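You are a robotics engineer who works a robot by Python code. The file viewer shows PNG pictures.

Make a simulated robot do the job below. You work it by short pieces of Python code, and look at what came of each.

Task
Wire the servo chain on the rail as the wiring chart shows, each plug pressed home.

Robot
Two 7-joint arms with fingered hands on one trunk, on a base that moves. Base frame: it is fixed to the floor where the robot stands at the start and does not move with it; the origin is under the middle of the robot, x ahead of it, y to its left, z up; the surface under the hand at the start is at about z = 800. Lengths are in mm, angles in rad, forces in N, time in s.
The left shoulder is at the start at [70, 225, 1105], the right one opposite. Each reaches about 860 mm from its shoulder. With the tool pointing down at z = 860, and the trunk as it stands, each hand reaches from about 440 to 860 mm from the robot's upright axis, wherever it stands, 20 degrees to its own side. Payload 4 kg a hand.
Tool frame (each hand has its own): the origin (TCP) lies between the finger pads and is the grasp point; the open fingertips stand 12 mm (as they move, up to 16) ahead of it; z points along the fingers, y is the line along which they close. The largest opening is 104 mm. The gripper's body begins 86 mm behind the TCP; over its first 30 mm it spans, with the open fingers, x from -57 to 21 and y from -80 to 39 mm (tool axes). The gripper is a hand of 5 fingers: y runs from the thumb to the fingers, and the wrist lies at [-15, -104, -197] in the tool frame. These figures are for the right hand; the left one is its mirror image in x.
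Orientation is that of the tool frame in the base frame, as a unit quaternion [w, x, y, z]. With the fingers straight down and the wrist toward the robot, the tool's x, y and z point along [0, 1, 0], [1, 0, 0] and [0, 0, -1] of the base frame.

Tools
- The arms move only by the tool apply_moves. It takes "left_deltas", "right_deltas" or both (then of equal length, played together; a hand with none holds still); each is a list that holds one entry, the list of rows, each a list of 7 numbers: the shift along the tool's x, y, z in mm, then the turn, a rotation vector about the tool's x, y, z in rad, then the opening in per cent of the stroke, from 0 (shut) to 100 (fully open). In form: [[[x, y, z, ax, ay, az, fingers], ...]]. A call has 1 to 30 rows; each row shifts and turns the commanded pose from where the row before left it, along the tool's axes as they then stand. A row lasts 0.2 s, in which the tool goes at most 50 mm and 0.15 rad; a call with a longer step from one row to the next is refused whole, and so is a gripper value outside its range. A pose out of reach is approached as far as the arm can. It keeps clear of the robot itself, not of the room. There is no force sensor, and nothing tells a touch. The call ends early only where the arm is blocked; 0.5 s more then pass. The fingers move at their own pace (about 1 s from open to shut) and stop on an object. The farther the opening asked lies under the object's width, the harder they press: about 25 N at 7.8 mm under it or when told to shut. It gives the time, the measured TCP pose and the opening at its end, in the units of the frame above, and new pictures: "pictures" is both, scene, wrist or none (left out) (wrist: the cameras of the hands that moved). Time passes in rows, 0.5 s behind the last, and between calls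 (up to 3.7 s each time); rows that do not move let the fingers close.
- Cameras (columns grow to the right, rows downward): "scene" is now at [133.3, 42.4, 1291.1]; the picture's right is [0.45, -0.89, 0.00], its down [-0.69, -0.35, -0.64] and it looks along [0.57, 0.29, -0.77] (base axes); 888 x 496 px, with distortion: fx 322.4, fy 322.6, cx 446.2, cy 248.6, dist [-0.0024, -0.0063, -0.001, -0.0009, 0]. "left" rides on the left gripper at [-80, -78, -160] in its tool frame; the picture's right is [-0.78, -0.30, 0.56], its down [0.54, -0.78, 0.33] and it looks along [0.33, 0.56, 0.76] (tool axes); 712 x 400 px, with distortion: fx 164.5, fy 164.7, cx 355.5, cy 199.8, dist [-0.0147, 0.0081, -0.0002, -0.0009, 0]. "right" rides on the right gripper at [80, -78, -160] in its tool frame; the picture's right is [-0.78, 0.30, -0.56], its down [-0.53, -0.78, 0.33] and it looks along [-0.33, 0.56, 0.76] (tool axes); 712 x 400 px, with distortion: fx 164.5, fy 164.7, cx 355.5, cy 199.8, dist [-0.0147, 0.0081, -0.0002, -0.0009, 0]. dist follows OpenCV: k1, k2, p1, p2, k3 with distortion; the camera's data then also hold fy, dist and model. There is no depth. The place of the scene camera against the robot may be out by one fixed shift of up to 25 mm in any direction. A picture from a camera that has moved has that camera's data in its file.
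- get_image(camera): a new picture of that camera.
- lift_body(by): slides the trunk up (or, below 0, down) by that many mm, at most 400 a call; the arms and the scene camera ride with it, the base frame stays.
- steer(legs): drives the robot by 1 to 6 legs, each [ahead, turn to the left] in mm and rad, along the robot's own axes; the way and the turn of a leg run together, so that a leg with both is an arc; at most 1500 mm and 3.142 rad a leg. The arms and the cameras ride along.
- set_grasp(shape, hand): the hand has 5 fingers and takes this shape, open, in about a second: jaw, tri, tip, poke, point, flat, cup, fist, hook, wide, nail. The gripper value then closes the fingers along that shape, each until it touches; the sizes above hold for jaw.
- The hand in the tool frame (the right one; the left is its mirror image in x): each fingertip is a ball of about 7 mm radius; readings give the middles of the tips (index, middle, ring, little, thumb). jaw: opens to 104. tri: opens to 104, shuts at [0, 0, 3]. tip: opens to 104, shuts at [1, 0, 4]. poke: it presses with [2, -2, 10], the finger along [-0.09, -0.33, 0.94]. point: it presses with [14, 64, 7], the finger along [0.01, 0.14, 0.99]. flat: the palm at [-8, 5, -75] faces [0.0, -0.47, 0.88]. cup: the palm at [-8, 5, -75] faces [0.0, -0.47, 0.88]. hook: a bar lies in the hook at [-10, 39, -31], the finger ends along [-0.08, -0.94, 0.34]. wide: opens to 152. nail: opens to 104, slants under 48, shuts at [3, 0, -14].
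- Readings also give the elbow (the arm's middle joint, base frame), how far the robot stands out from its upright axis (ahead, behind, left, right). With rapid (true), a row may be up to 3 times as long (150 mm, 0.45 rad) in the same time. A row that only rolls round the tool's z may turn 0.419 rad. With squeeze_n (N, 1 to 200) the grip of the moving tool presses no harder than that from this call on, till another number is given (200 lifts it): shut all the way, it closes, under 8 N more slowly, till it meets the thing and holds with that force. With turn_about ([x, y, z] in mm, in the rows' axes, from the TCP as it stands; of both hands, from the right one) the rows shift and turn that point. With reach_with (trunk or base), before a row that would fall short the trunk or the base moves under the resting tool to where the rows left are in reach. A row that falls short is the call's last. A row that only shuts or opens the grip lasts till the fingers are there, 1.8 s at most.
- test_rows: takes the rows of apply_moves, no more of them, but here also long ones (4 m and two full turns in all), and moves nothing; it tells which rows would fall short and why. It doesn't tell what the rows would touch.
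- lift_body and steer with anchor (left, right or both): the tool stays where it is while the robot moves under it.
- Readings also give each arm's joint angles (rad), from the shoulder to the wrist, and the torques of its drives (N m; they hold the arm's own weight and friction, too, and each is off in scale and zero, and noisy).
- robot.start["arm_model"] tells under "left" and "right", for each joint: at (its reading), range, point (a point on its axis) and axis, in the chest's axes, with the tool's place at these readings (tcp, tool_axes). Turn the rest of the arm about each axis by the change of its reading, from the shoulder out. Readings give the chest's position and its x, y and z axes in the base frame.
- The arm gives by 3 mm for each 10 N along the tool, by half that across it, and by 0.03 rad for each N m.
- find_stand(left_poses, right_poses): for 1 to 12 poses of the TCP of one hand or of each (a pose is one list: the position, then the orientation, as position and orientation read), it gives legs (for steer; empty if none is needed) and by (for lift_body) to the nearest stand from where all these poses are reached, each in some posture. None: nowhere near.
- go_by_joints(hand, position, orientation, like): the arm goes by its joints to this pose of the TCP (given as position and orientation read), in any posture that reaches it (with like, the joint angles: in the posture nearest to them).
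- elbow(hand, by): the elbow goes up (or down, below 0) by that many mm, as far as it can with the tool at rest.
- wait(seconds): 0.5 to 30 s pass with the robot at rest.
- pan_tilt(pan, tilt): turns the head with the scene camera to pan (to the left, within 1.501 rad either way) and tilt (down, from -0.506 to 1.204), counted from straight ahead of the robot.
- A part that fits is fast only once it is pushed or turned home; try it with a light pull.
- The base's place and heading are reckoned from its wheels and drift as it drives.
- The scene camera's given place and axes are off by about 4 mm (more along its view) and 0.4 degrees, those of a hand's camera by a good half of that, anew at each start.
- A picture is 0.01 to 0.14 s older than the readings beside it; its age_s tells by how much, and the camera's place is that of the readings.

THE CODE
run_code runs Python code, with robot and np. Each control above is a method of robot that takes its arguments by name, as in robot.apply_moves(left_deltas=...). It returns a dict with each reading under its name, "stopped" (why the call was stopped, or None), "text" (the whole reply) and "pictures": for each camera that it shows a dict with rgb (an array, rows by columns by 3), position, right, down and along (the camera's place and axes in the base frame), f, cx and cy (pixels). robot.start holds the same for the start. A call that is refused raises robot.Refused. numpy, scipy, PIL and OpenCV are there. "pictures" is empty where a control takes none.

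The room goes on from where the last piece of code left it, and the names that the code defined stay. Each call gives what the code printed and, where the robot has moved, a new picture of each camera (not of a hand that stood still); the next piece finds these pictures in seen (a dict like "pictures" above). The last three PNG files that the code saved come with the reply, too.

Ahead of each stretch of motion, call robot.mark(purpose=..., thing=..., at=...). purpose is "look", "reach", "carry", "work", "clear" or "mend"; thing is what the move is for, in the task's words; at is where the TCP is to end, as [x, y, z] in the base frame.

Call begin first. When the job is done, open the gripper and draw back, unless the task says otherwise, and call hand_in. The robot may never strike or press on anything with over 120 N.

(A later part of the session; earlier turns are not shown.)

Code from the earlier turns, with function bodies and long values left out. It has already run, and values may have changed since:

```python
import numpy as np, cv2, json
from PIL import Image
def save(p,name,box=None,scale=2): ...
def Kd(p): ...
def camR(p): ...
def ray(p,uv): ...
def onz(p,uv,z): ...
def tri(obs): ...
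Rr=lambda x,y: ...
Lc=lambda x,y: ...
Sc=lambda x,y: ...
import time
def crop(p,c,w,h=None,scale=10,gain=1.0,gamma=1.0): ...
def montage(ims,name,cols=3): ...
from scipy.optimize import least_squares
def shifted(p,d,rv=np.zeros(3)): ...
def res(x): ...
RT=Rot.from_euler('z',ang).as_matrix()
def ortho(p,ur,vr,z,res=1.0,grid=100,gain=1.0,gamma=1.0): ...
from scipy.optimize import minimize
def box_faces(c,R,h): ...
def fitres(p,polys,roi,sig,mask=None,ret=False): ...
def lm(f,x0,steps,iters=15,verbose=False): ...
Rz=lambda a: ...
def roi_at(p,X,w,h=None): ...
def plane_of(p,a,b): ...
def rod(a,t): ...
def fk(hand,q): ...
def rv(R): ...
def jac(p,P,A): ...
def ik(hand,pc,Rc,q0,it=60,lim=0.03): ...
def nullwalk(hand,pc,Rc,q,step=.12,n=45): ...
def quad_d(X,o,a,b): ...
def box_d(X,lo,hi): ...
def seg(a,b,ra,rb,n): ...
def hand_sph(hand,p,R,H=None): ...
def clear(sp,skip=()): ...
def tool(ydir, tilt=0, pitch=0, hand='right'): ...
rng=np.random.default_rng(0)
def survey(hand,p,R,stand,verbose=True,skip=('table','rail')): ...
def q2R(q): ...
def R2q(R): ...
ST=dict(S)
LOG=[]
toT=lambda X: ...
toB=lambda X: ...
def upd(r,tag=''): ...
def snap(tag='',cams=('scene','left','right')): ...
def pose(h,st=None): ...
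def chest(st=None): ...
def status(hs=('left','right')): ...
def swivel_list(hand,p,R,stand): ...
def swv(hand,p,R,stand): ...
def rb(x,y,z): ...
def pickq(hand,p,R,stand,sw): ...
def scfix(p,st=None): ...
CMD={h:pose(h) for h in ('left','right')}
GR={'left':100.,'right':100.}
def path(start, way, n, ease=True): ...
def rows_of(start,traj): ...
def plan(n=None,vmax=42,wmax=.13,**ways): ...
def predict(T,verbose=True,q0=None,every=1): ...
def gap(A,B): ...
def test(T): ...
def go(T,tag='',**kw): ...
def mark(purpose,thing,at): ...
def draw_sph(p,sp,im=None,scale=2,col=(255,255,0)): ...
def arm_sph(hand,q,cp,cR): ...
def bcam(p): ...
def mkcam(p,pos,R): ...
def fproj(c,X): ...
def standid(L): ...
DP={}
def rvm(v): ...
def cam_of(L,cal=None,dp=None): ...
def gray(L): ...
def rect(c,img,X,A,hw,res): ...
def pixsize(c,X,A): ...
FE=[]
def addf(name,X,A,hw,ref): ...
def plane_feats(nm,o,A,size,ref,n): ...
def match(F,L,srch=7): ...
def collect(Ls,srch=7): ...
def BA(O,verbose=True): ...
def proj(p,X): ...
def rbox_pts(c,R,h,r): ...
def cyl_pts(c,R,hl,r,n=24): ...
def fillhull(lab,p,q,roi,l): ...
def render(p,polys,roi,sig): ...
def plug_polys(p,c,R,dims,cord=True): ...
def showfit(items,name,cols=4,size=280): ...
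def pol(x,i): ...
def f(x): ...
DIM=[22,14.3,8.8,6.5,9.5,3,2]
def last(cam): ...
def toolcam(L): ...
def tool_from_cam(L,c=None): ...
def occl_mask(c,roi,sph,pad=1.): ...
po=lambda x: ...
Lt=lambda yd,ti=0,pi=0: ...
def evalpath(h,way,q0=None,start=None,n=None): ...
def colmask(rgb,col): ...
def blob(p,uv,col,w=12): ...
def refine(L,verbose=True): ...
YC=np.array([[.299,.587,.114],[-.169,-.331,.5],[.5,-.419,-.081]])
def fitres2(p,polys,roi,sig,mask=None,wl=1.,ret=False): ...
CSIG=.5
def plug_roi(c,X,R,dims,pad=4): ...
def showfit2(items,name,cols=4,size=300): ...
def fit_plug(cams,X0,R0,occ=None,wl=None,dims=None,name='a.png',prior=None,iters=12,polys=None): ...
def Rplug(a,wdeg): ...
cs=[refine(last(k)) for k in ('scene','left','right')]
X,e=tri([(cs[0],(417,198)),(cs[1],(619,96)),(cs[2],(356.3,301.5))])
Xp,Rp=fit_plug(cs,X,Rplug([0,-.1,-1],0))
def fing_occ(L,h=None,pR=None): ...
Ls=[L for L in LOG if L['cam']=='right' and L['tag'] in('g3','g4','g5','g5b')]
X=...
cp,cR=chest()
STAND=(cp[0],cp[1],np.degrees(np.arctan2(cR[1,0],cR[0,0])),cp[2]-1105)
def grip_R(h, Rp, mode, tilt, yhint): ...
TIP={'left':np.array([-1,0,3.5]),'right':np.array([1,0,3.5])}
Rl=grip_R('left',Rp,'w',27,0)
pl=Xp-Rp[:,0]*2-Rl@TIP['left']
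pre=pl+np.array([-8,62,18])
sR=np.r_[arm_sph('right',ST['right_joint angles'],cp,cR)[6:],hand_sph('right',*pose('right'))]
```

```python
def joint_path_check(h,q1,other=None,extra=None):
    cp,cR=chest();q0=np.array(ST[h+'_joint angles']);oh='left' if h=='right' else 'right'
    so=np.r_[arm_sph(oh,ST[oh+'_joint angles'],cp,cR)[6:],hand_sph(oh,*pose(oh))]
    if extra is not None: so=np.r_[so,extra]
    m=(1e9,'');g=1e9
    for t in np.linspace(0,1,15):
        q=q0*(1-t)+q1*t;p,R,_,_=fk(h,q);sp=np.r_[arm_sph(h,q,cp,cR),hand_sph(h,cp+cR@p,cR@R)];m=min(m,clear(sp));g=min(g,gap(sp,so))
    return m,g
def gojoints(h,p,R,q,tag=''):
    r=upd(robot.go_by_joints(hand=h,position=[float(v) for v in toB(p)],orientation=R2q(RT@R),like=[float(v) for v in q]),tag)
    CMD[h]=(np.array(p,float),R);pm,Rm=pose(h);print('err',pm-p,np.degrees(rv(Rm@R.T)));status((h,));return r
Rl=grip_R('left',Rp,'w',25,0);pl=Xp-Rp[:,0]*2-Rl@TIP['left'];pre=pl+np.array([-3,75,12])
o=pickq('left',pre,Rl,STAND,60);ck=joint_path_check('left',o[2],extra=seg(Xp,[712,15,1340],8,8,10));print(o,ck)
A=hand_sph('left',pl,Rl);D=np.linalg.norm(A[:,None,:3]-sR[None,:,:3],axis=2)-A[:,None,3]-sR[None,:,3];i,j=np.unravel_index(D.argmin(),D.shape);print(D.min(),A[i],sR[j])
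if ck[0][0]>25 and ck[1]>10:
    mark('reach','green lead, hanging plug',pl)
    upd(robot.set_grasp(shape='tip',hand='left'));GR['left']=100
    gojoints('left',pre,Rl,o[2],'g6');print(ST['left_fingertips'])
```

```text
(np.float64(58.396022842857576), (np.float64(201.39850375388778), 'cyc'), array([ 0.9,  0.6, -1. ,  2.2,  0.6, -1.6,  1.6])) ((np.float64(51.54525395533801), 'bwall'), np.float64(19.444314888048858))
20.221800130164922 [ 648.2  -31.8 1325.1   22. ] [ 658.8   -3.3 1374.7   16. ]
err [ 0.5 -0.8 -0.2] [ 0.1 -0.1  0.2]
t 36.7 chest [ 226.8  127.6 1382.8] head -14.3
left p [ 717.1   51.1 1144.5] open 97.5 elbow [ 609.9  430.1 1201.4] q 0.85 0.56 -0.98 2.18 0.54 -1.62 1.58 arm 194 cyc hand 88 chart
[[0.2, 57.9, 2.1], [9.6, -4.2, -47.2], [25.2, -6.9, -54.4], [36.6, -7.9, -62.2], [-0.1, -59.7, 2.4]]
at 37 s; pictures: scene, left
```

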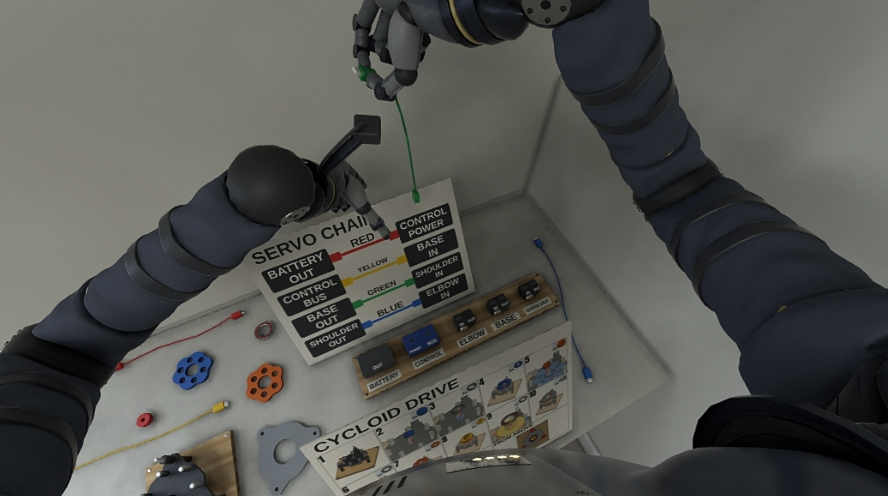

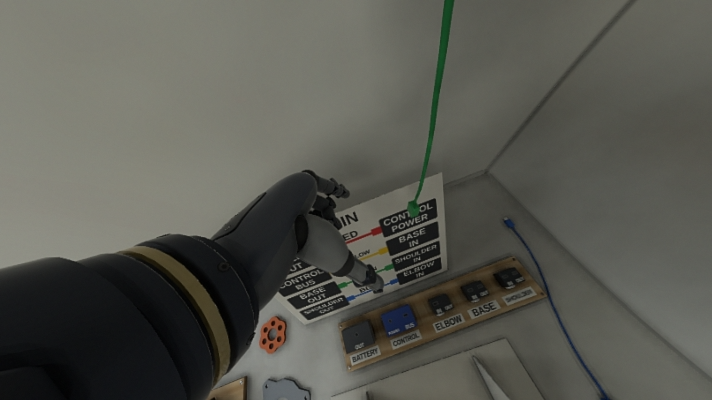

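```python
pp=snap('g6');cs=[refine(last(k)) for k in ('scene','left','right')]
Xp,Rp=fit_plug(cs,Xp,Rp)
def truepose(h): return tool_from_cam(last(h))
pt,Rt=truepose('left');print('tool by camera',pt,'cmd',CMD['left'][0],np.degrees(rv(Rt@CMD['left'][1].T)))
def sync(h):
    pt,Rt=truepose(h);print(h,'sync',pt-CMD[h][0],np.degrees(rv(Rt@CMD[h][1].T)));CMD[h]=(pt,Rt)
sync('left')
Rl=grip_R('left',Rp,'w',25,0);pl=Xp-Rp[:,0]*2-Rl@TIP['left']
T=plan(left=[(pl+[0,30,4],Rl,40),(pl,Rl,32)],vmax=25);print(len(T['left']));r=test(T)
if 'every row is in reach' in r['text']:
    go(T,'g7');print(ST['left_fingertips'])
    pp=snap('g7')
    montage([crop(pp['scene'],(405,185),80,80,scale=9,gain=1.5,gamma=.8)[0],crop(pp['left'],(355,220),80,80,scale=9,gain=1.7,gamma=.8)[0]],'b.png',2)
```

```text
refine scene 63 med 0.02 [ 0.1 -0.2  0.3] [0.02, 0.02, -0.01]
refine left 37 med 0.03 [ 0.4 -1.8 -0.3] [0.01, -0.0, -0.1]
refine right 23 med 0.03 [ 1.1 -0.6 -0.5] [-0.1, -0.06, 0.09]
plug [722.65, -24.22, 1128.57] axis [-0.066, 0.046, -0.997] width [0.997, 0.038, -0.064] sd [0.09, 0.06, 0.2] [0.5, 0.2, 0.3] rms 1.74
tool by camera [ 716.2   50.5 1144.3] cmd [ 716.6   52.  1144.7] [ 0.  -0.   0.2]
left sync [-0.3 -1.5 -0.4] [ 0.  -0.   0.2]
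3
['every row is in reach']
left err [ 0.1  1.2 -0.9] deg [-0.1 -0.1 -0.3]
t 44.3 chest [ 228.   126.8 1383. ] head -14.3
left p [ 722.9  -20.8 1132.5] open 44.9 elbow [ 624.1  347.8 1196.4] q 0.92 0.33 -1.07 1.97 0.44 -1.66 1.63 arm 170 chart hand 75 chart
[[-0.5, 27.1, 3.3], [9.6, -4.2, -47.2], [25.2, -6.9, -54.4], [36.6, -7.9, -62.2], [-0.8, -32.1, 3.1]]
at 45 s; pictures: scene, left, a.png, b.png
```

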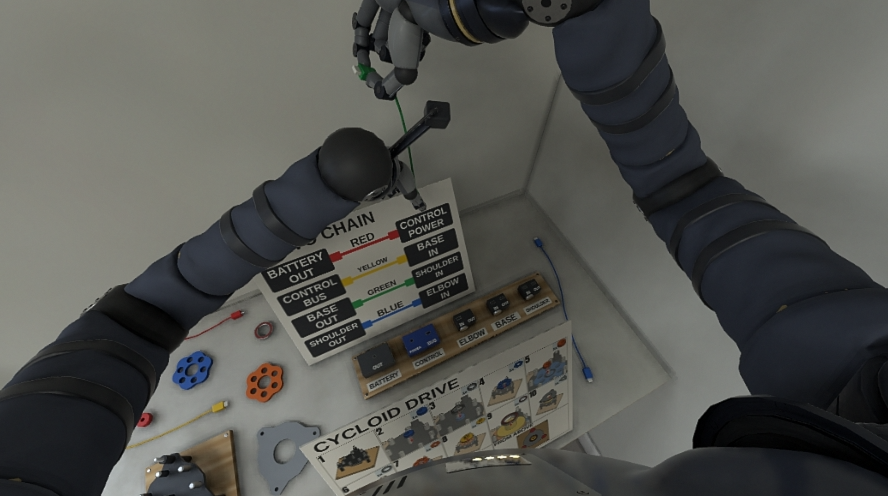

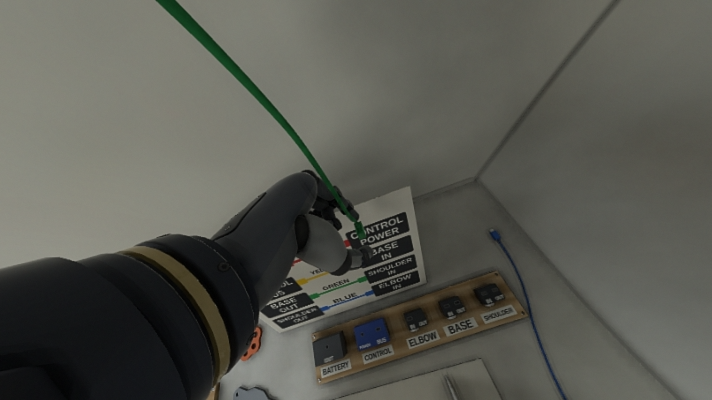

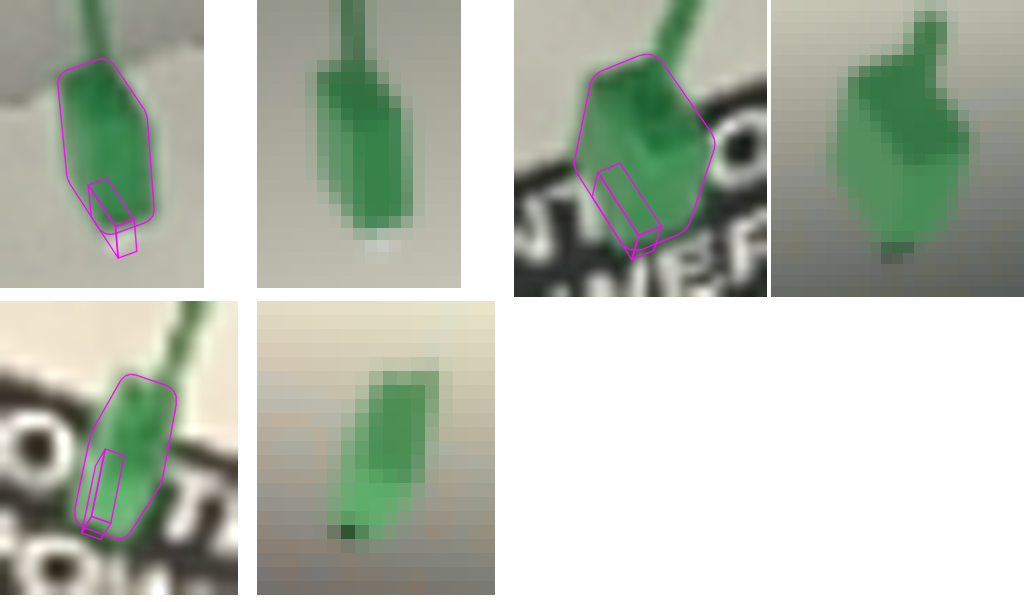

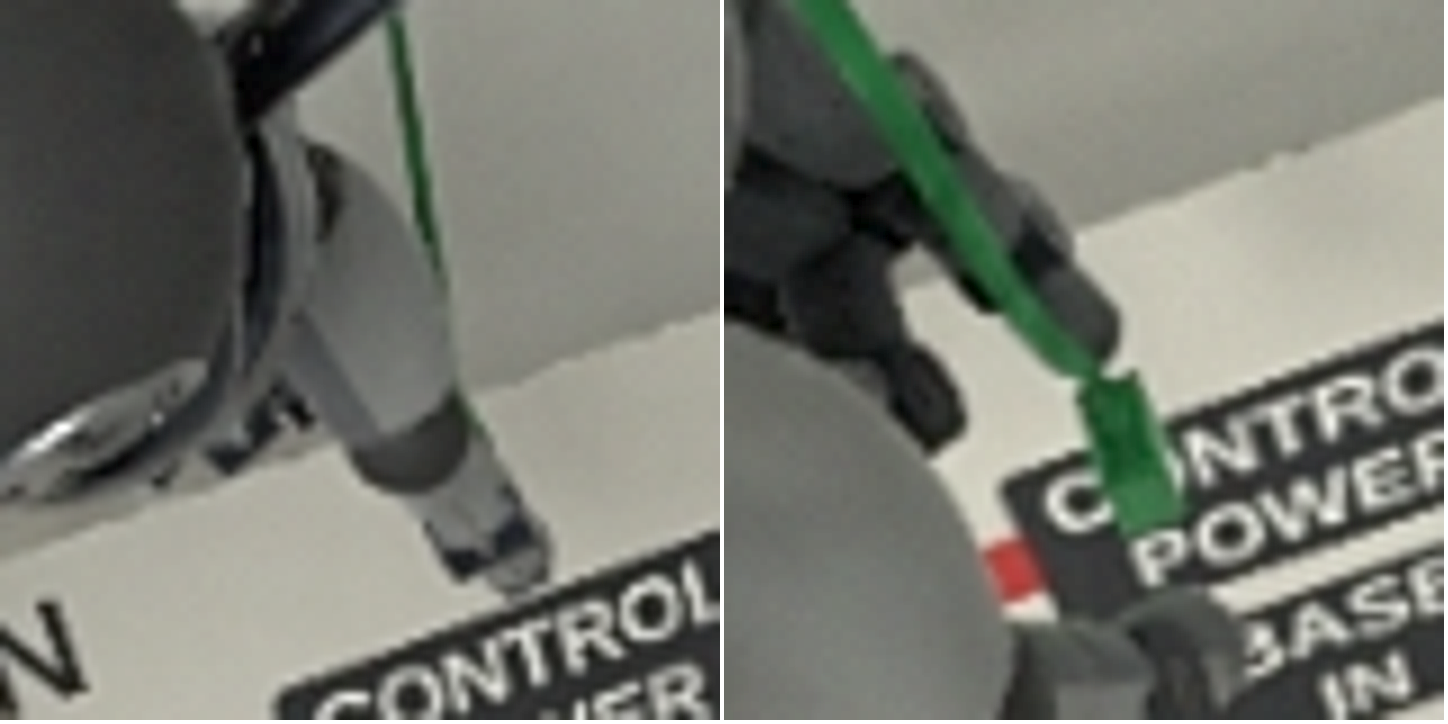

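```python
def inhand_report(h,X,R):
    pt,Rt=truepose(h);ft=np.array(ST[h+'_fingertips']);mid=(ft[0]+ft[4])/2
    print('plug in tool',np.round((X-pt)@Rt,2).tolist(),'pinch mid',mid,'pinch in plug frame',np.round((pt+Rt@mid-X)@R,2).tolist(),'axis in tool',np.round(Rt.T@R[:,0],3).tolist(),'width in tool',np.round(Rt.T@R[:,1],3).tolist())
    return (X-pt)@Rt,Rt.T@R
for rep in range(2):
    pp=snap('g7b');cs=[refine(last(k),False) for k in ('left','right')]
    X2,R2=fit_plug(cs,Xp,Rp,occ=[fing_occ(last('left'),pR=truepose('left')),None],prior=lambda X,R:rv(R@Rp.T)/.04)
    _=inhand_report('left',X2,R2)
Image.fromarray(crop(pp['right'],(350,290),100,100,scale=8,gain=1.3,gamma=.8)[0]).save('b.png')
```

```text
plug [723.18, -24.44, 1129.06] axis [-0.115, 0.006, -0.993] width [0.993, -0.024, -0.115] sd [0.3, 0.09, 0.87] [0.7, 0.3, 0.5] rms 2.03
plug in tool [-0.49, 1.09, 3.26] pinch mid [-0.7 -2.5  3.2] pinch in plug frame [0.06, -3.58, 0.34] axis in tool [0.391, -0.049, 0.919] width in tool [-0.034, 0.997, 0.067]
plug [723.22, -24.47, 1129.23] axis [-0.121, 0.001, -0.993] width [0.992, -0.027, -0.12] sd [0.26, 0.08, 0.75] [0.7, 0.3, 0.5] rms 2.07
plug in tool [-0.58, 1.13, 3.12] pinch mid [-0.7 -2.5  3.2] pinch in plug frame [0.24, -3.61, 0.31] axis in tool [0.387, -0.055, 0.921] width in tool [-0.035, 0.997, 0.074]
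at 45 s; pictures: a.png, b.png
```

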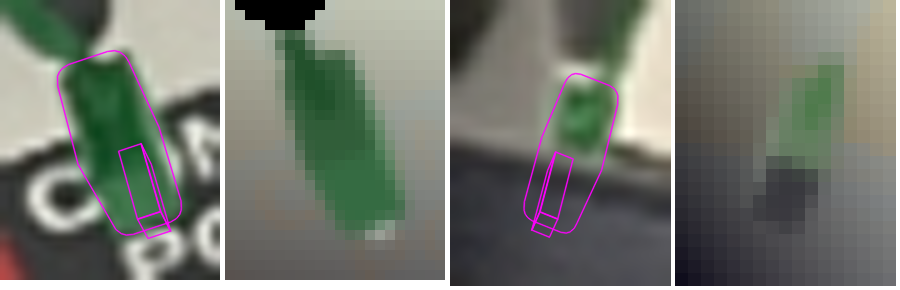

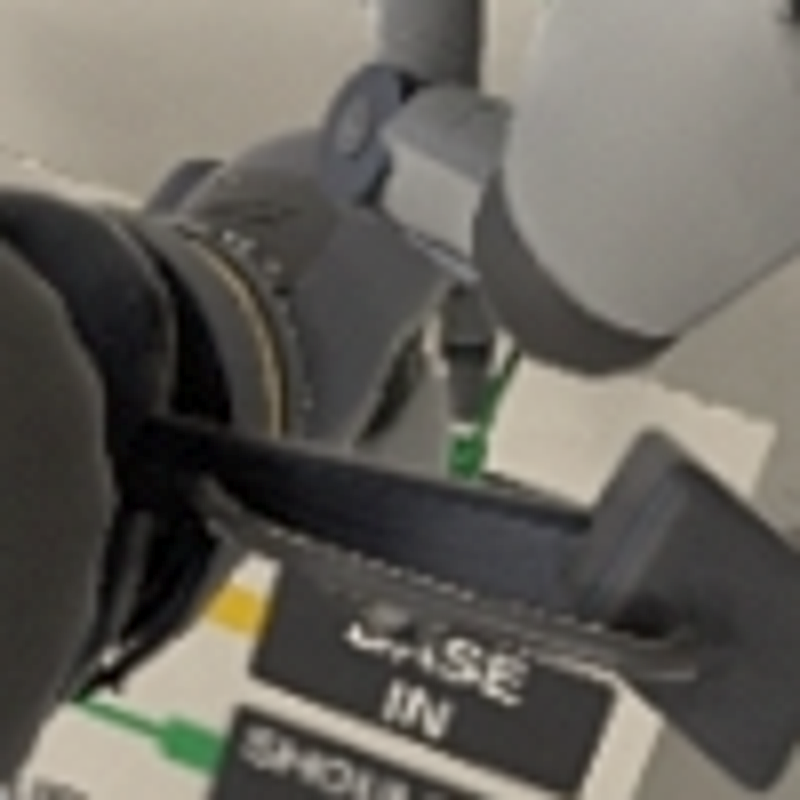

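```python
p,R=CMD['left'];p1=p+np.array([0,0,1.5])
go({'left':[(p1,R,19),(p1,R,19)]},'g8',squeeze_n=20) if False else None
go({'left':[(p1,R,20),(p1,R,0),(p1,R,0)]},'g8',squeeze_n=20);print(ST['left_fingertips'])
pp=snap('g8')
montage([crop(pp['left'],(357,230),70,70,scale=10,gain=1.7,gamma=.8)[0],crop(pp['right'],(355,295),70,70,scale=10,gain=1.7,gamma=.8)[0]],'b.png',2)
```

```text
left err [-0.9 -0.4 -0.4] deg [-0.2  0.  -0.2]
t 46.3 chest [ 227.7  127.1 1383. ] head -14.3
left p [ 722.   -22.4 1134.5] open 10.9 elbow [ 623.6  352.4 1197. ] q 0.92 0.33 -1.07 1.97 0.44 -1.66 1.63 arm 170 chart hand 77 chart
[[-1.2, 9.6, 2.8], [9.5, -4.5, -50.9], [25.0, -7.6, -60.4], [36.1, -8.1, -64.5], [1.7, -11.5, 2.2]]
at 46 s; pictures: scene, left, b.png
```

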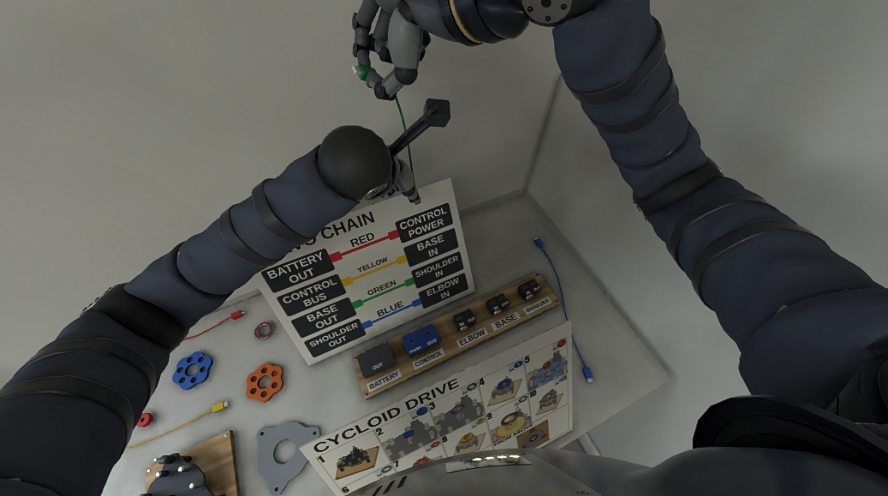

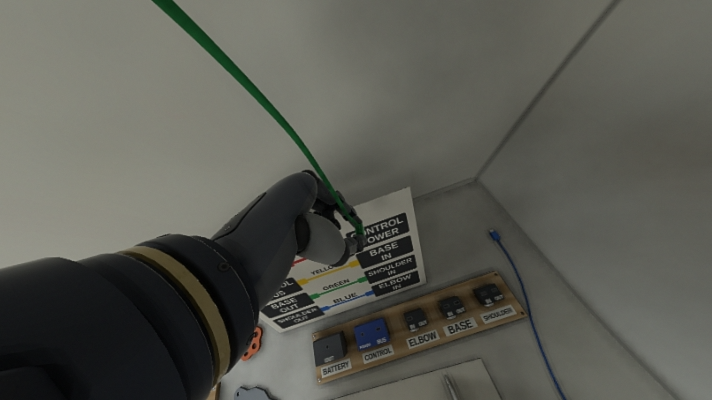

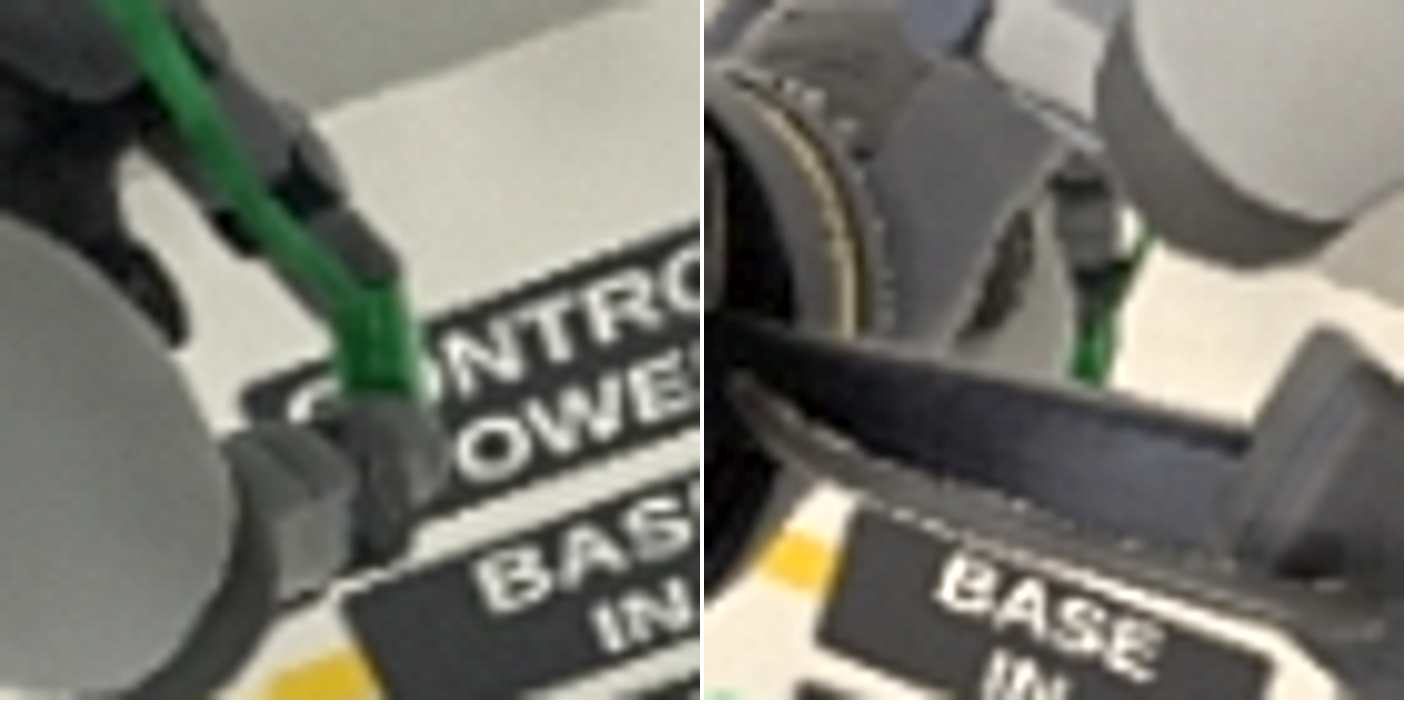

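```python
pp=snap('g8b');L=last('left');refine(L);tc=toolcam(L)
pt,Rt=truepose('left');R0=Rt.T@R2
for tw in (0,.3):
    X,R=fit_plug([tc],[0,-.8,4],R0@rod([1,0,0],tw),occ=[fing_occ(L)[:6]],wl=[.15],name='a.png',prior=lambda X,R:np.array([(X[1]+1)/.5,(X[2]-4)/1,(R[:,0]-R0[:,0])[0]/.05,R[1,0]/.05]))
im,o=crop(L['p'],(358,232),44,44,scale=20,gain=2.2,gamma=.7)
for t_ in np.array(ST['left_fingertips'])[[0,4]]:
    uv=(proj(tc,t_)-o+.5)*20;cv2.circle(im,tuple(uv.astype(int)),int(20*164.5*7/np.linalg.norm(t_-tc['position'])),(255,0,0),1)
Image.fromarray(im).save('b.png')
```

```text
refine left 38 med 0.03 [-0.1 -1.3  0.3] [0.03, 0.03, -0.05]
plug [-0.08, -0.95, 4.0] axis [0.373, -0.064, 0.926] width [-0.182, 0.973, 0.141] sd [0.21, 0.19, 0.34] [1.5, 0.5, 0.8] rms 1.76
plug [-0.13, -0.97, 3.94] axis [0.374, -0.058, 0.926] width [-0.192, 0.972, 0.139] sd [0.22, 0.19, 0.35] [1.5, 0.5, 0.8] rms 1.78
at 46 s; pictures: a.png, b.png
```

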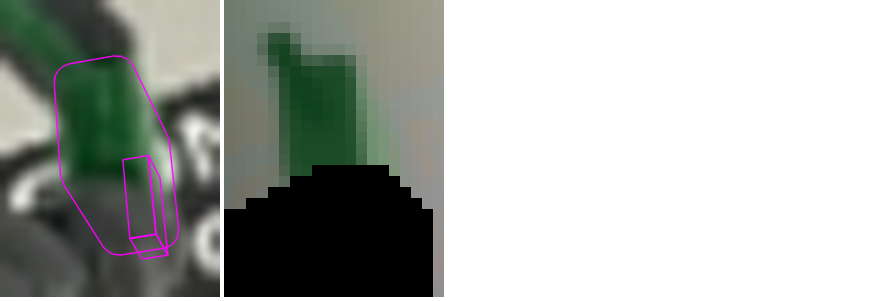

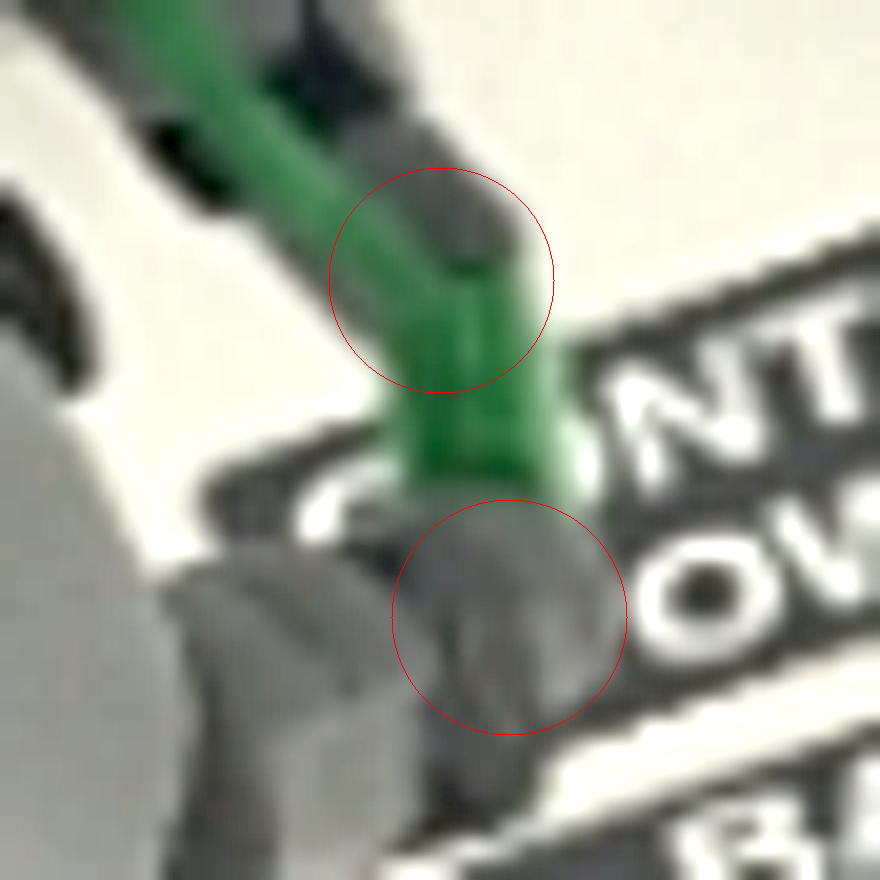

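```python
def rodshape(p0,t0,Lc,B,wp=300.,end=None,N=20,init=None):
    # p0,t0: start point and direction of the cord; B: EI/(weight per mm); wp: plug weight in mm of cord; end=(p1,t1) if held
    ds=Lc/N;t0=np.array(t0,float)/np.linalg.norm(t0)
    if init is None:
        hz=np.array([t0[0],t0[1],0]);hz=hz/max(np.linalg.norm(hz),1e-6) if end is None else np.r_[(end[0]-p0)[:2],0]/max(np.linalg.norm((end[0]-p0)[:2]),1e-6)
        th0=np.arccos(-t0[2]);th=th0*np.exp(-np.arange(N)*ds/60) if end is None else np.linspace(th0,np.arccos(-end[1][2]),N)
        init=np.sin(th)[:,None]*hz+np.cos(th)[:,None]*[0,0,-1]
    def E(x):
        v=x.reshape(N,3);nr=np.linalg.norm(v,axis=1)[:,None];t=v/nr;g=np.zeros((N,3))
        w=(np.arange(N)[::-1]+.5)*ds+(wp if end is None else 0);e=(w*t[:,2]).sum()*ds;g[:,2]+=w*ds
        if end is None: e+=wp*12*t[-1,2];g[-1,2]+=wp*12
        d=np.diff(t,axis=0);e+=B/ds/2*(d**2).sum();g[1:]+=B/ds*d;g[:-1]-=B/ds*d
        e+=B/ds*((t[0]-t0)**2).sum();g[0]+=2*B/ds*(t[0]-t0)
        if end is not None:
            e+=B/ds*((t[-1]-end[1])**2).sum();g[-1]+=2*B/ds*(t[-1]-end[1]);dd=p0+ds*t.sum(0)-end[0];e+=400*dd@dd;g+=800*dd*ds
        g=(g-t*(g*t).sum(1)[:,None])/nr;return e/1e4,g.ravel()/1e4
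    so=minimize(E,init.ravel(),jac=True,method='L-BFGS-B',options={'maxiter':500});t=so.x.reshape(N,3);t/=np.linalg.norm(t,axis=1)[:,None]
    return np.r_[[p0],p0+np.cumsum(t,0)*ds],t
pr_,Rr_=tool_from_cam([L for L in LOG if L['cam']=='right' and L['tag']=='g5b'][-1])
a1=Rr_@np.array([.978,-.06,-.2]);c1=pr_+Rr_@[4,-1.4,-12.7];print(c1,a1)
for B in (5e5,8e5,12e5,18e5):
    P,t=rodshape(c1-11*a1,-a1,220,B);print(B,P[-1]+11*t[-1],np.round(t[-1],2).tolist())
print('seen',[719.2,-25.3,1127.9])
```

```text
[ 710.9   17.  1355.6] [-0.2  0.7  0.6]
500000.0 [ 721.6  -18.  1123.8] [0.0, -0.0, -1.0]
800000.0 [ 724.1  -25.9 1125.7] [0.0, -0.01, -1.0]
1200000.0 [ 726.7  -34.4 1127.7] [0.01, -0.03, -1.0]
1800000.0 [ 729.9  -45.  1130.3] [0.02, -0.06, -1.0]
seen [719.2, -25.3, 1127.9]
at 46 s; pictures: none, as the robot has not moved
```

```python
BC=8e5
def orth(a,w):
    a=np.array(a,float)/np.linalg.norm(a);w=np.array(w,float);w=w-a*(w@a);w/=np.linalg.norm(w);return np.c_[a,w,np.cross(a,w)]
IH={'left':(np.array([-.1,-1,4.]),orth([.374,-.06,.926],[-.19,.972,.14]))}
def hang(p,R,ih,Lc):
    c=p+R@ih[0];Rp_=R@ih[1];P,t=rodshape(c-11*Rp_[:,0],-Rp_[:,0],Lc,BC);w=Rp_[:,1];prev=-Rp_[:,0]
    for ti in t:
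        ax=np.cross(prev,ti);s_=np.linalg.norm(ax)
        if s_>1e-9: w=rod(ax/s_,np.arcsin(min(s_,1)))@w
        prev=ti
    return P[-1]+11*t[-1],orth(t[-1],w),P
def tool_for(h,ih,X,wsign=None,mode='w'):
    # tool pose that puts the held plug's centre at X, upright, width along the rail
    best=None
    for sg in (1,-1):
        Rp_=orth([0,0,-1],[0,sg,0]);R=Rp_@ih[1].T
        sc_=R[:,1]@wsign
        if best is None or sc_>best[0]: best=(sc_,np.array(X)-R@ih[0],R)
    return best[1],best[2]
pLi,RLi=tool_for('left',IH['left'],[586.5,-162,848],[0,-1,0]);print(pLi,RLi,clear(hand_sph('left',pLi,RLi),('table','rail')))
relL=(np.array([722,150,1215.]),Lt(0,8));relR=(np.array([712,5,1325.]),tool(0,62,10))
eL=evalpath('left',[(np.array([722,80,1160.]),Lt(0,18),0),(*relL,0)],n=8);eR=evalpath('right',[(*relR,0)],n=8)
print(eL[:4],eR[:4],[int(gap(a,b)) for a,b in zip(eL[4],eR[4])])
res_=[];t=time.time()
for k in range(120):
    pL=np.array([rng.uniform(620,760),rng.uniform(-40,160),rng.uniform(1120,1300)]);yL=rng.uniform(-80,-10);tL=rng.uniform(-20,5);RL=Lt(yL,tL)
    X,Rh,P=hang(pL,RL,IH['left'],220)
    Rr2=grip_R('right',Rh,'t',25,yL+90);pr2=X-2*Rh[:,0]-Rr2@TIP['right'];back=-Rr2[:,0]*np.array([1,1,0]);back/=np.linalg.norm(back);pre=pr2+60*back-30*Rr2[:,1]
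    a=evalpath('left',[(pL,RL,0)],eL[3],(*relL,0),5)
    b=evalpath('right',[(pre+[0,0,40],Rr2,0),(pr2,Rr2,0)],eR[3],(*relR,0),8)
    if min(a[0],b[0])<15: continue
    g=gap(a[4][-1],b[4][-1])
    c=evalpath('left',[([600,-90,1000],Lt(-70,20),0),(pLi,RLi,0)],a[3],(pL,RL,0),8)
    d=evalpath('right',[([590,-227,960],tool(0,25),0),([586,-227,850],tool(0,25),0)],b[3],(pr2,Rr2,0),8)
    res_.append((min(a[0],b[0],d[0],g,c[0]+15,40)+50*min(a[2],b[2],d[2],.3),pL,yL,tL,X,g,a[:3],b[:3],c[:3],d[:3]))
res_.sort(key=lambda x:-x[0]);print(time.time()-t)
for r_ in res_[:10]: print(r_[1].round(),round(r_[2]),round(r_[3]),r_[4].round(),'gap %.0f'%r_[5],' | '.join('%.0f %s %.2f'%z for z in r_[6:]))
```

```text
[ 588.2 -162.4  851.7] [[ 0.9  0.2 -0.4]
 [ 0.2 -1.  -0.1]
 [-0.4  0.1 -0.9]] (np.float64(26.486524893504768), 'chart')
(np.float64(79.40074581554121), 'chart', np.float64(0.10194247908689347), array([ 1. ,  0.7, -0.9,  2.3,  0.8, -1.9,  1.4])) (np.float64(86.71226566316159), 'rwall', np.float64(0.37255336903956726), array([ 0.7,  0.4, -0.4,  2.1,  1.2, -1.1,  1. ])) [6, 5, 15, 33, 48, 62, 78, 95]
8.705965757369995
[ 650.    6. 1182.] -78 -12 [ 567.  -19. 1013.] gap 89 135 bwall 0.21 | 29 rwall 0.43 | 26 chart 0.36 | 14 rwall 0.48
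[ 745.    9. 1149.] -79 3 [663. -22. 992.] gap 78 78 bwall 0.28 | 24 chart 0.56 | 26 chart 0.36 | 9 rwall 0.66
[ 665.   14. 1169.] -71 -1 [ 587.  -26. 1009.] gap 81 130 bwall 0.22 | 45 rwall 0.52 | 26 chart 0.36 | 11 rwall 0.62
[ 684.   47. 1129.] -68 -3 [608.   4. 968.] gap 83 111 chart 0.22 | 48 cyc 0.53 | 26 chart 0.36 | 10 rwall 0.64
[ 736.  -15. 1191.] -68 -15 [ 659.  -54. 1020.] gap 90 101 bwall 0.20 | 41 chart 0.57 | 26 chart 0.36 | 10 rwall 0.65
[ 685.   46. 1121.] -52 -4 [623. -16. 959.] gap 83 104 chart 0.21 | 20 chart 0.51 | 26 chart 0.36 | 9 rwall 0.66
[ 664.  -40. 1246.] -78 5 [ 583.  -74. 1091.] gap 76 130 bwall 0.22 | 21 rwall 0.46 | 26 chart 0.35 | 7 rwall 0.54
[ 666.   51. 1158.] -74 -13 [586.  20. 988.] gap 89 131 bwall 0.20 | 46 cyc 0.46 | 26 chart 0.36 | 8 rwall 0.57
[ 645.  -37. 1218.] -62 2 [ 575.  -90. 1060.] gap 79 134 bwall 0.18 | 33 rwall 0.37 | 26 chart 0.36 | 9 rwall 0.56
[ 641.   30. 1186.] -62 4 [ 572.  -24. 1029.] gap 77 134 bwall 0.21 | 55 rwall 0.46 | 26 chart 0.36 | 7 rwall 0.63
at 46 s; pictures: none, as the robot has not moved
```

```python
sync('left');refine(last('right'),False);sync('right')
relL=(np.array([722,150,1212.]),Lt(-5,12,8));relR=(np.array([712,5,1325.]),tool(0,62,10))
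n=9
TL=path((*CMD['left'],0),[(np.array([722,60,1143.]),Lt(-1,24,4),0),(*relL,0)],n)
TR=[(*CMD['right'],0)]*3+path((*CMD['right'],0),[(*relR,0)],n-3)
T={'left':TL,'right':TR};pr=predict(T,every=4);r=test(T)
print([int(np.linalg.norm(a[0]-b[0]-b[1]@[4,-1,-13])) for a,b in zip(TL,TR)],[ (round(np.linalg.norm(x[:3])),round(np.linalg.norm(x[3:6]),2)) for h in T for x in rows_of(CMD[h],T[h])])
if 'every row is in reach' in r['text']:
    mark('carry','green lead',relL[0]);go(T,'g9');print(ST['left_fingertips'],ST['right_fingertips'])
    pp=snap('g9')
```

```text
left sync [-0.2 -0.9 -1. ] [-0.2  0.1 -0.2]
right sync [ 2.8  0.  -0.4] [-0.1 -0.1  0.1]
l 0 [ 723.  -12. 1134.] ok elb [ 622.  363. 1197.] arm 174 cyc hand 77 chart 0.91 0.37 -1.07 2.01 0.44 -1.65 1.63
l 4 [ 722.   85. 1152.] ok elb [ 600.  466. 1216.] arm 214 cyc hand 93 chart 0.85 0.68 -1.01 2.29 0.44 -1.57 1.55
l 8 [ 722.  150. 1212.] ok elb [ 605.  503. 1265.] arm 230 bwall hand 121 bwall 0.99 0.83 -0.91 2.40 0.66 -1.70 1.41
r 0 [ 715.   20. 1345.] ok elb [ 484. -287. 1251.] arm 93 rwall hand 132 bwall 1.08 0.39 -0.66 2.14 0.86 -1.52 1.09
r 4 [ 714.   16. 1339.] ok elb [ 462. -293. 1222.] arm 87 rwall hand 132 bwall 0.96 0.42 -0.57 2.13 0.93 -1.40 1.07
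r 8 [ 712.    5. 1325.] ok elb [ 409. -287. 1162.] arm 93 rwall hand 131 bwall 0.70 0.43 -0.39 2.07 1.17 -1.13 0.97
hand-hand [17, 16, 28, 48, 61, 77, 94, 111, 119]
['every row is in reach']
[225, 222, 219, 217, 212, 206, 200, 198, 197] [(11, np.float64(0.02)), (22, np.float64(0.04)), (27, np.float64(0.05)), (25, np.float64(0.05)), (25, np.float64(0.05)), (26, np.float64(0.05)), (28, np.float64(0.05)), (23, np.float64(0.04)), (12, np.float64(0.02)), (0, np.float64(0.0)), (0, np.float64(0.0)), (0, np.float64(0.0)), (2, np.float64(0.06)), (5, np.float64(0.11)), (5, np.float64(0.11)), (5, np.float64(0.11)), (5, np.float64(0.11)), (2, np.float64(0.06))]
left err [-0.9  1.6  1.4] deg [ 0.1 -0.  -0. ]
right err [-2.9  0.7 -1.7] deg [-0.2  0.1 -0.1]
t 49.3 chest [ 228.8  127.7 1384.7] head -14.3
left p [ 721.1  151.6 1213.4] open 10.5 elbow [ 603.5  500.6 1263.3] q 0.99 0.83 -0.92 2.40 0.65 -1.71 1.41 arm 229 bwall hand 122 bwall
right p [ 709.1    5.7 1323.3] open 10.1 elbow [ 408.9 -285.4 1159.2] q 0.68 0.44 -0.39 2.09 1.16 -1.13 0.98 arm 93 rwall hand 133 bwall
[[-1.2, 9.6, 2.8], [8.3, -2.2, -58.0], [24.9, -4.1, -66.4], [37.0, -5.3, -71.3], [-1.0, -12.4, 2.5]] [[4.4, 10.7, -13.4], [-9.4, -3.2, -56.7], [-24.4, -4.8, -64.1], [-36.6, -5.8, -69.1], [2.9, -14.5, -15.0]]
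at 49 s; pictures: scene, right, left
```

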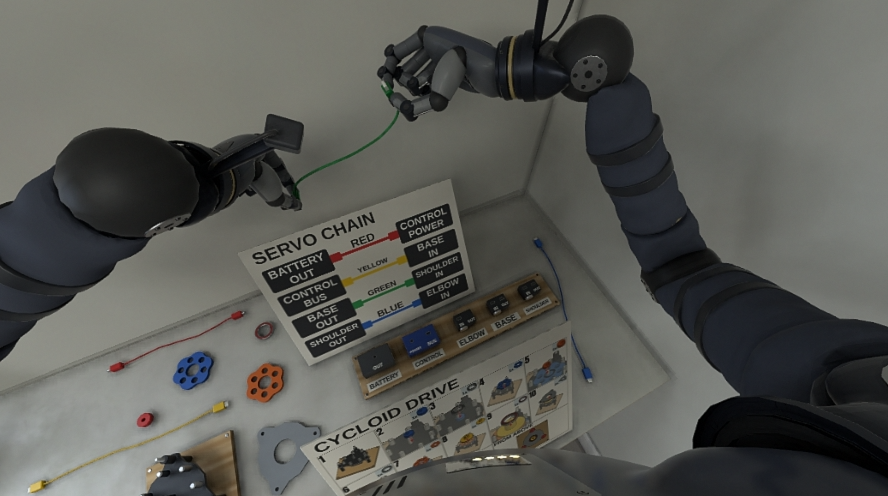

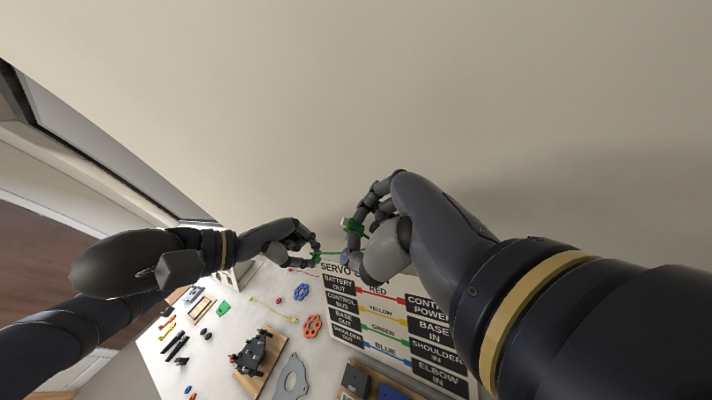

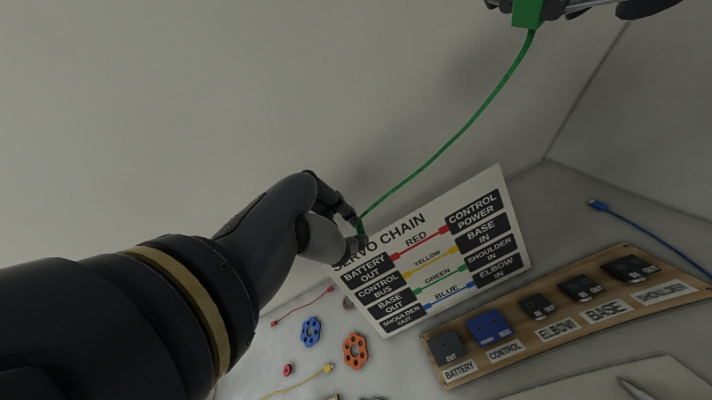

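```python
def fit_inhand(h,cams=('scene','left','right'),wl=None,name='a.png',dims=None,polys=None,ih=None,ps=1.):
    cs={k:refine(last(k),False) for k in set(cams)|{h}};pR=truepose(h);ih=ih or IH[h];oc=fing_occ(last(h),h,pR)
    X0=pR[0]+pR[1]@ih[0];R0=pR[1]@ih[1];occ=[]
    for k in cams:
        D=np.linalg.norm(X0-cs[k]['position']);o_=[]
        for part in (oc[:6],oc[6:]):
            if np.linalg.norm(part[0,:3]-cs[k]['position'])<D+3: o_.append(part)
        occ.append(np.concatenate(o_) if o_ else None)
    X,R=fit_plug([cs[k] for k in cams],X0,R0,occ=occ,wl=wl or [.15]*len(cams),name=name,dims=dims,polys=polys,prior=lambda X,R:np.r_[(X-X0)/1.5,rv(R@R0.T)/.1]/ps)
    return inhand_report(h,X,R)
ih=fit_inhand('left')
montage([crop(pp['scene'],(292,195),50,50,scale=12,gain=1.7,gamma=.8)[0],crop(pp['right'],(315,255),50,50,scale=12,gain=1.4,gamma=.8)[0]],'b.png',2)
mark('reach','green lead, second plug',[590,-26,1010])
upd(robot.set_grasp(shape='tip',hand='right'));GR['right']=100
pp=snap('g10')
```

```text
plug [723.66, 148.29, 1208.22] axis [0.121, 0.236, -0.964] width [0.975, -0.21, 0.071] sd [0.15, 0.12, 0.2] [1.0, 0.3, 0.5] rms 1.33
plug in tool [-0.58, 1.27, 5.18] pinch mid [-1.1 -1.4  2.6] pinch in plug frame [-2.41, -2.82, -0.25] axis in tool [0.439, -0.035, 0.898] width in tool [-0.109, 0.99, 0.092]
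at 53 s; pictures: scene, right, a.png, b.png
```

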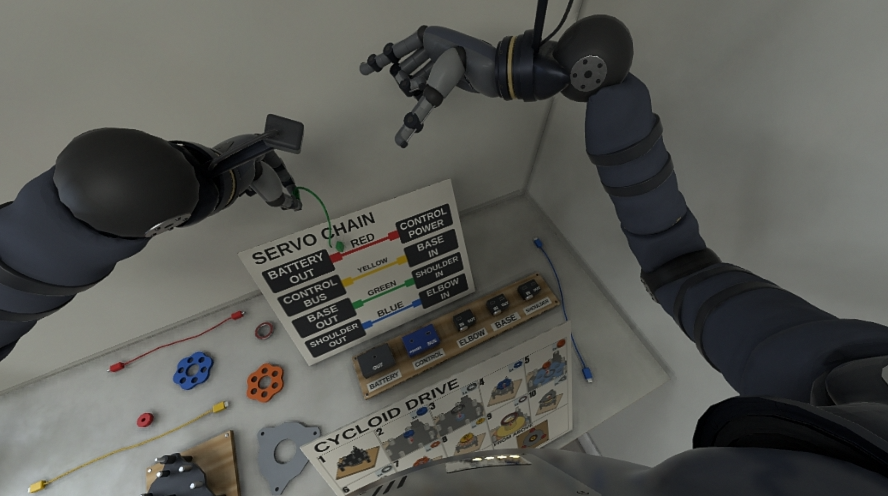

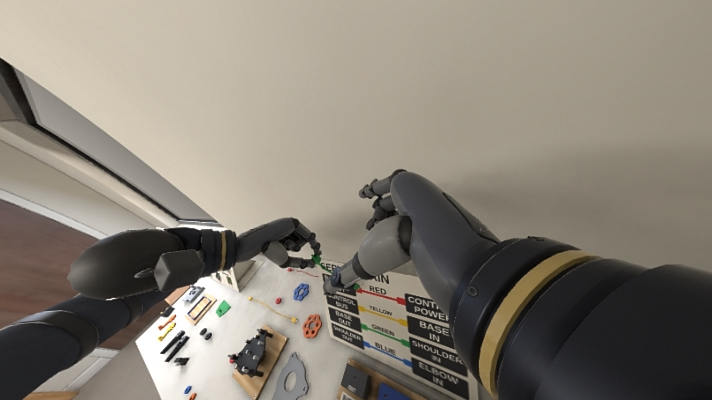

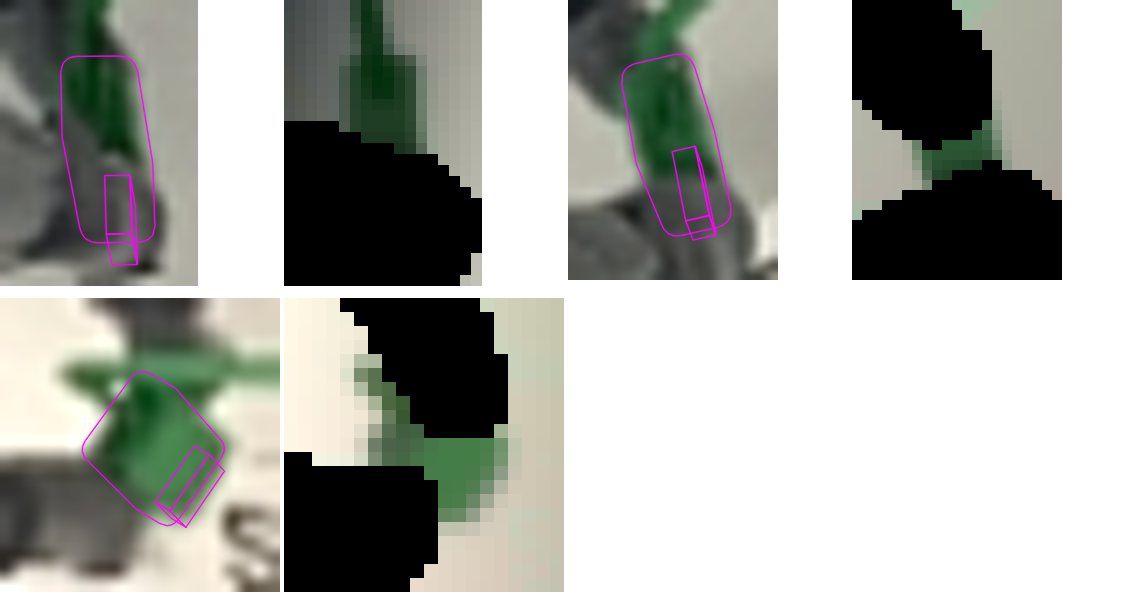

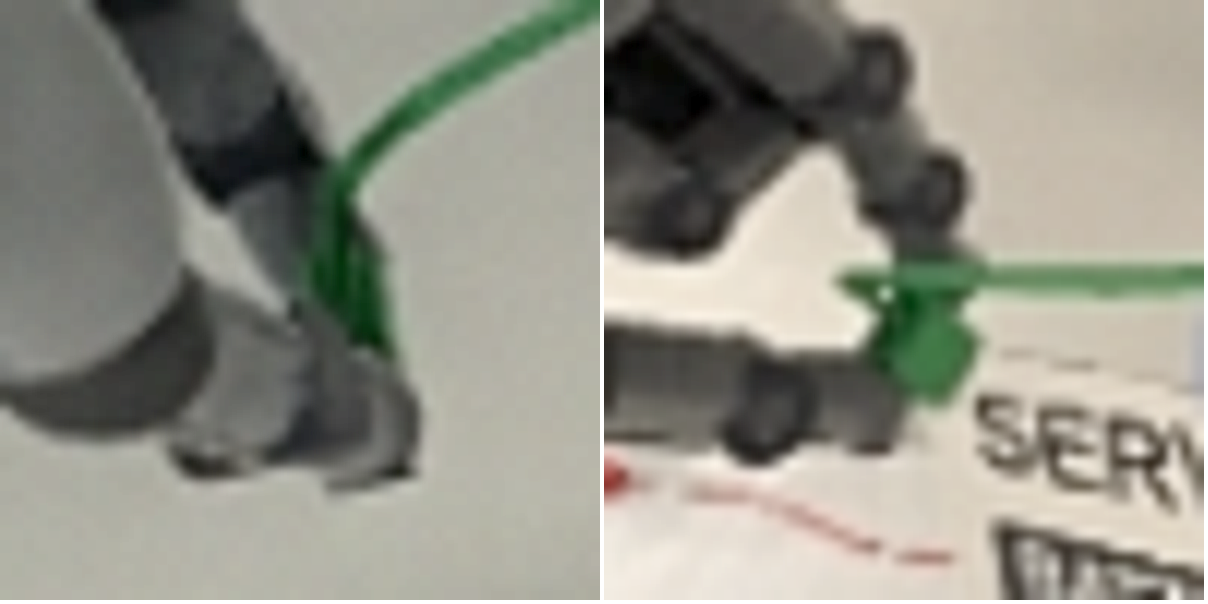

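```python
IH['left']=(np.array([-.6,-.5,5.]),orth([.43,-.035,.9],[-.11,.99,.09]))
pp=snap('g10');cs=[refine(last(k),False) for k in ('scene','left','right')]
Xh,Rh,P=hang(*truepose('left'),IH['left'],220);print(Xh,Rh,[proj(c,Xh) for c in cs])
montage([crop(cs[0],(320,220),100,100,scale=7,gain=1.5,gamma=.8)[0],crop(cs[1],(385,245),100,100,scale=7,gain=1.7,gamma=.8)[0]],'b.png',2)
def find_plug(c,uv,col,w=25):
    x0,y0=max(0,int(uv[0]-w)),max(0,int(uv[1]-w));m=cv2.GaussianBlur(np.clip(colmask(c['rgb'][y0:y0+2*w,x0:x0+2*w],col),0,.25).astype(np.float32),(0,0),2.5)
    j,i=np.unravel_index(m.argmax(),m.shape);return blob(c,(x0+i+.5,y0+j+.5),col,6)
uvs=[find_plug(c,proj(c,Xh),'green',18) for c in cs[:2]];X,e=tri(list(zip(cs[:2],uvs)));print(uvs,X,e)
Xp,Rp=fit_plug(cs[:2],X,Rh)
```

```text
[ 680.9   71.2 1058.3] [[-0.   0.7 -0.7]
 [-0.  -0.7 -0.7]
 [-1.   0.   0. ]] [array([378.1, 256.4]), array([445.8, 263.9]), array([366.8, 319.8])]
[array([369. , 270.7]), array([427.3, 271.9])] [696.6  98.8 997.4] [3.2 3.2]
plug [692.71, 102.38, 1007.5] axis [-0.173, -0.243, -0.955] width [0.851, -0.525, -0.02] sd [0.36, 0.2, 0.93] [2.1, 1.2, 1.1] rms 4.52
at 60 s; pictures: b.png, a.png
```

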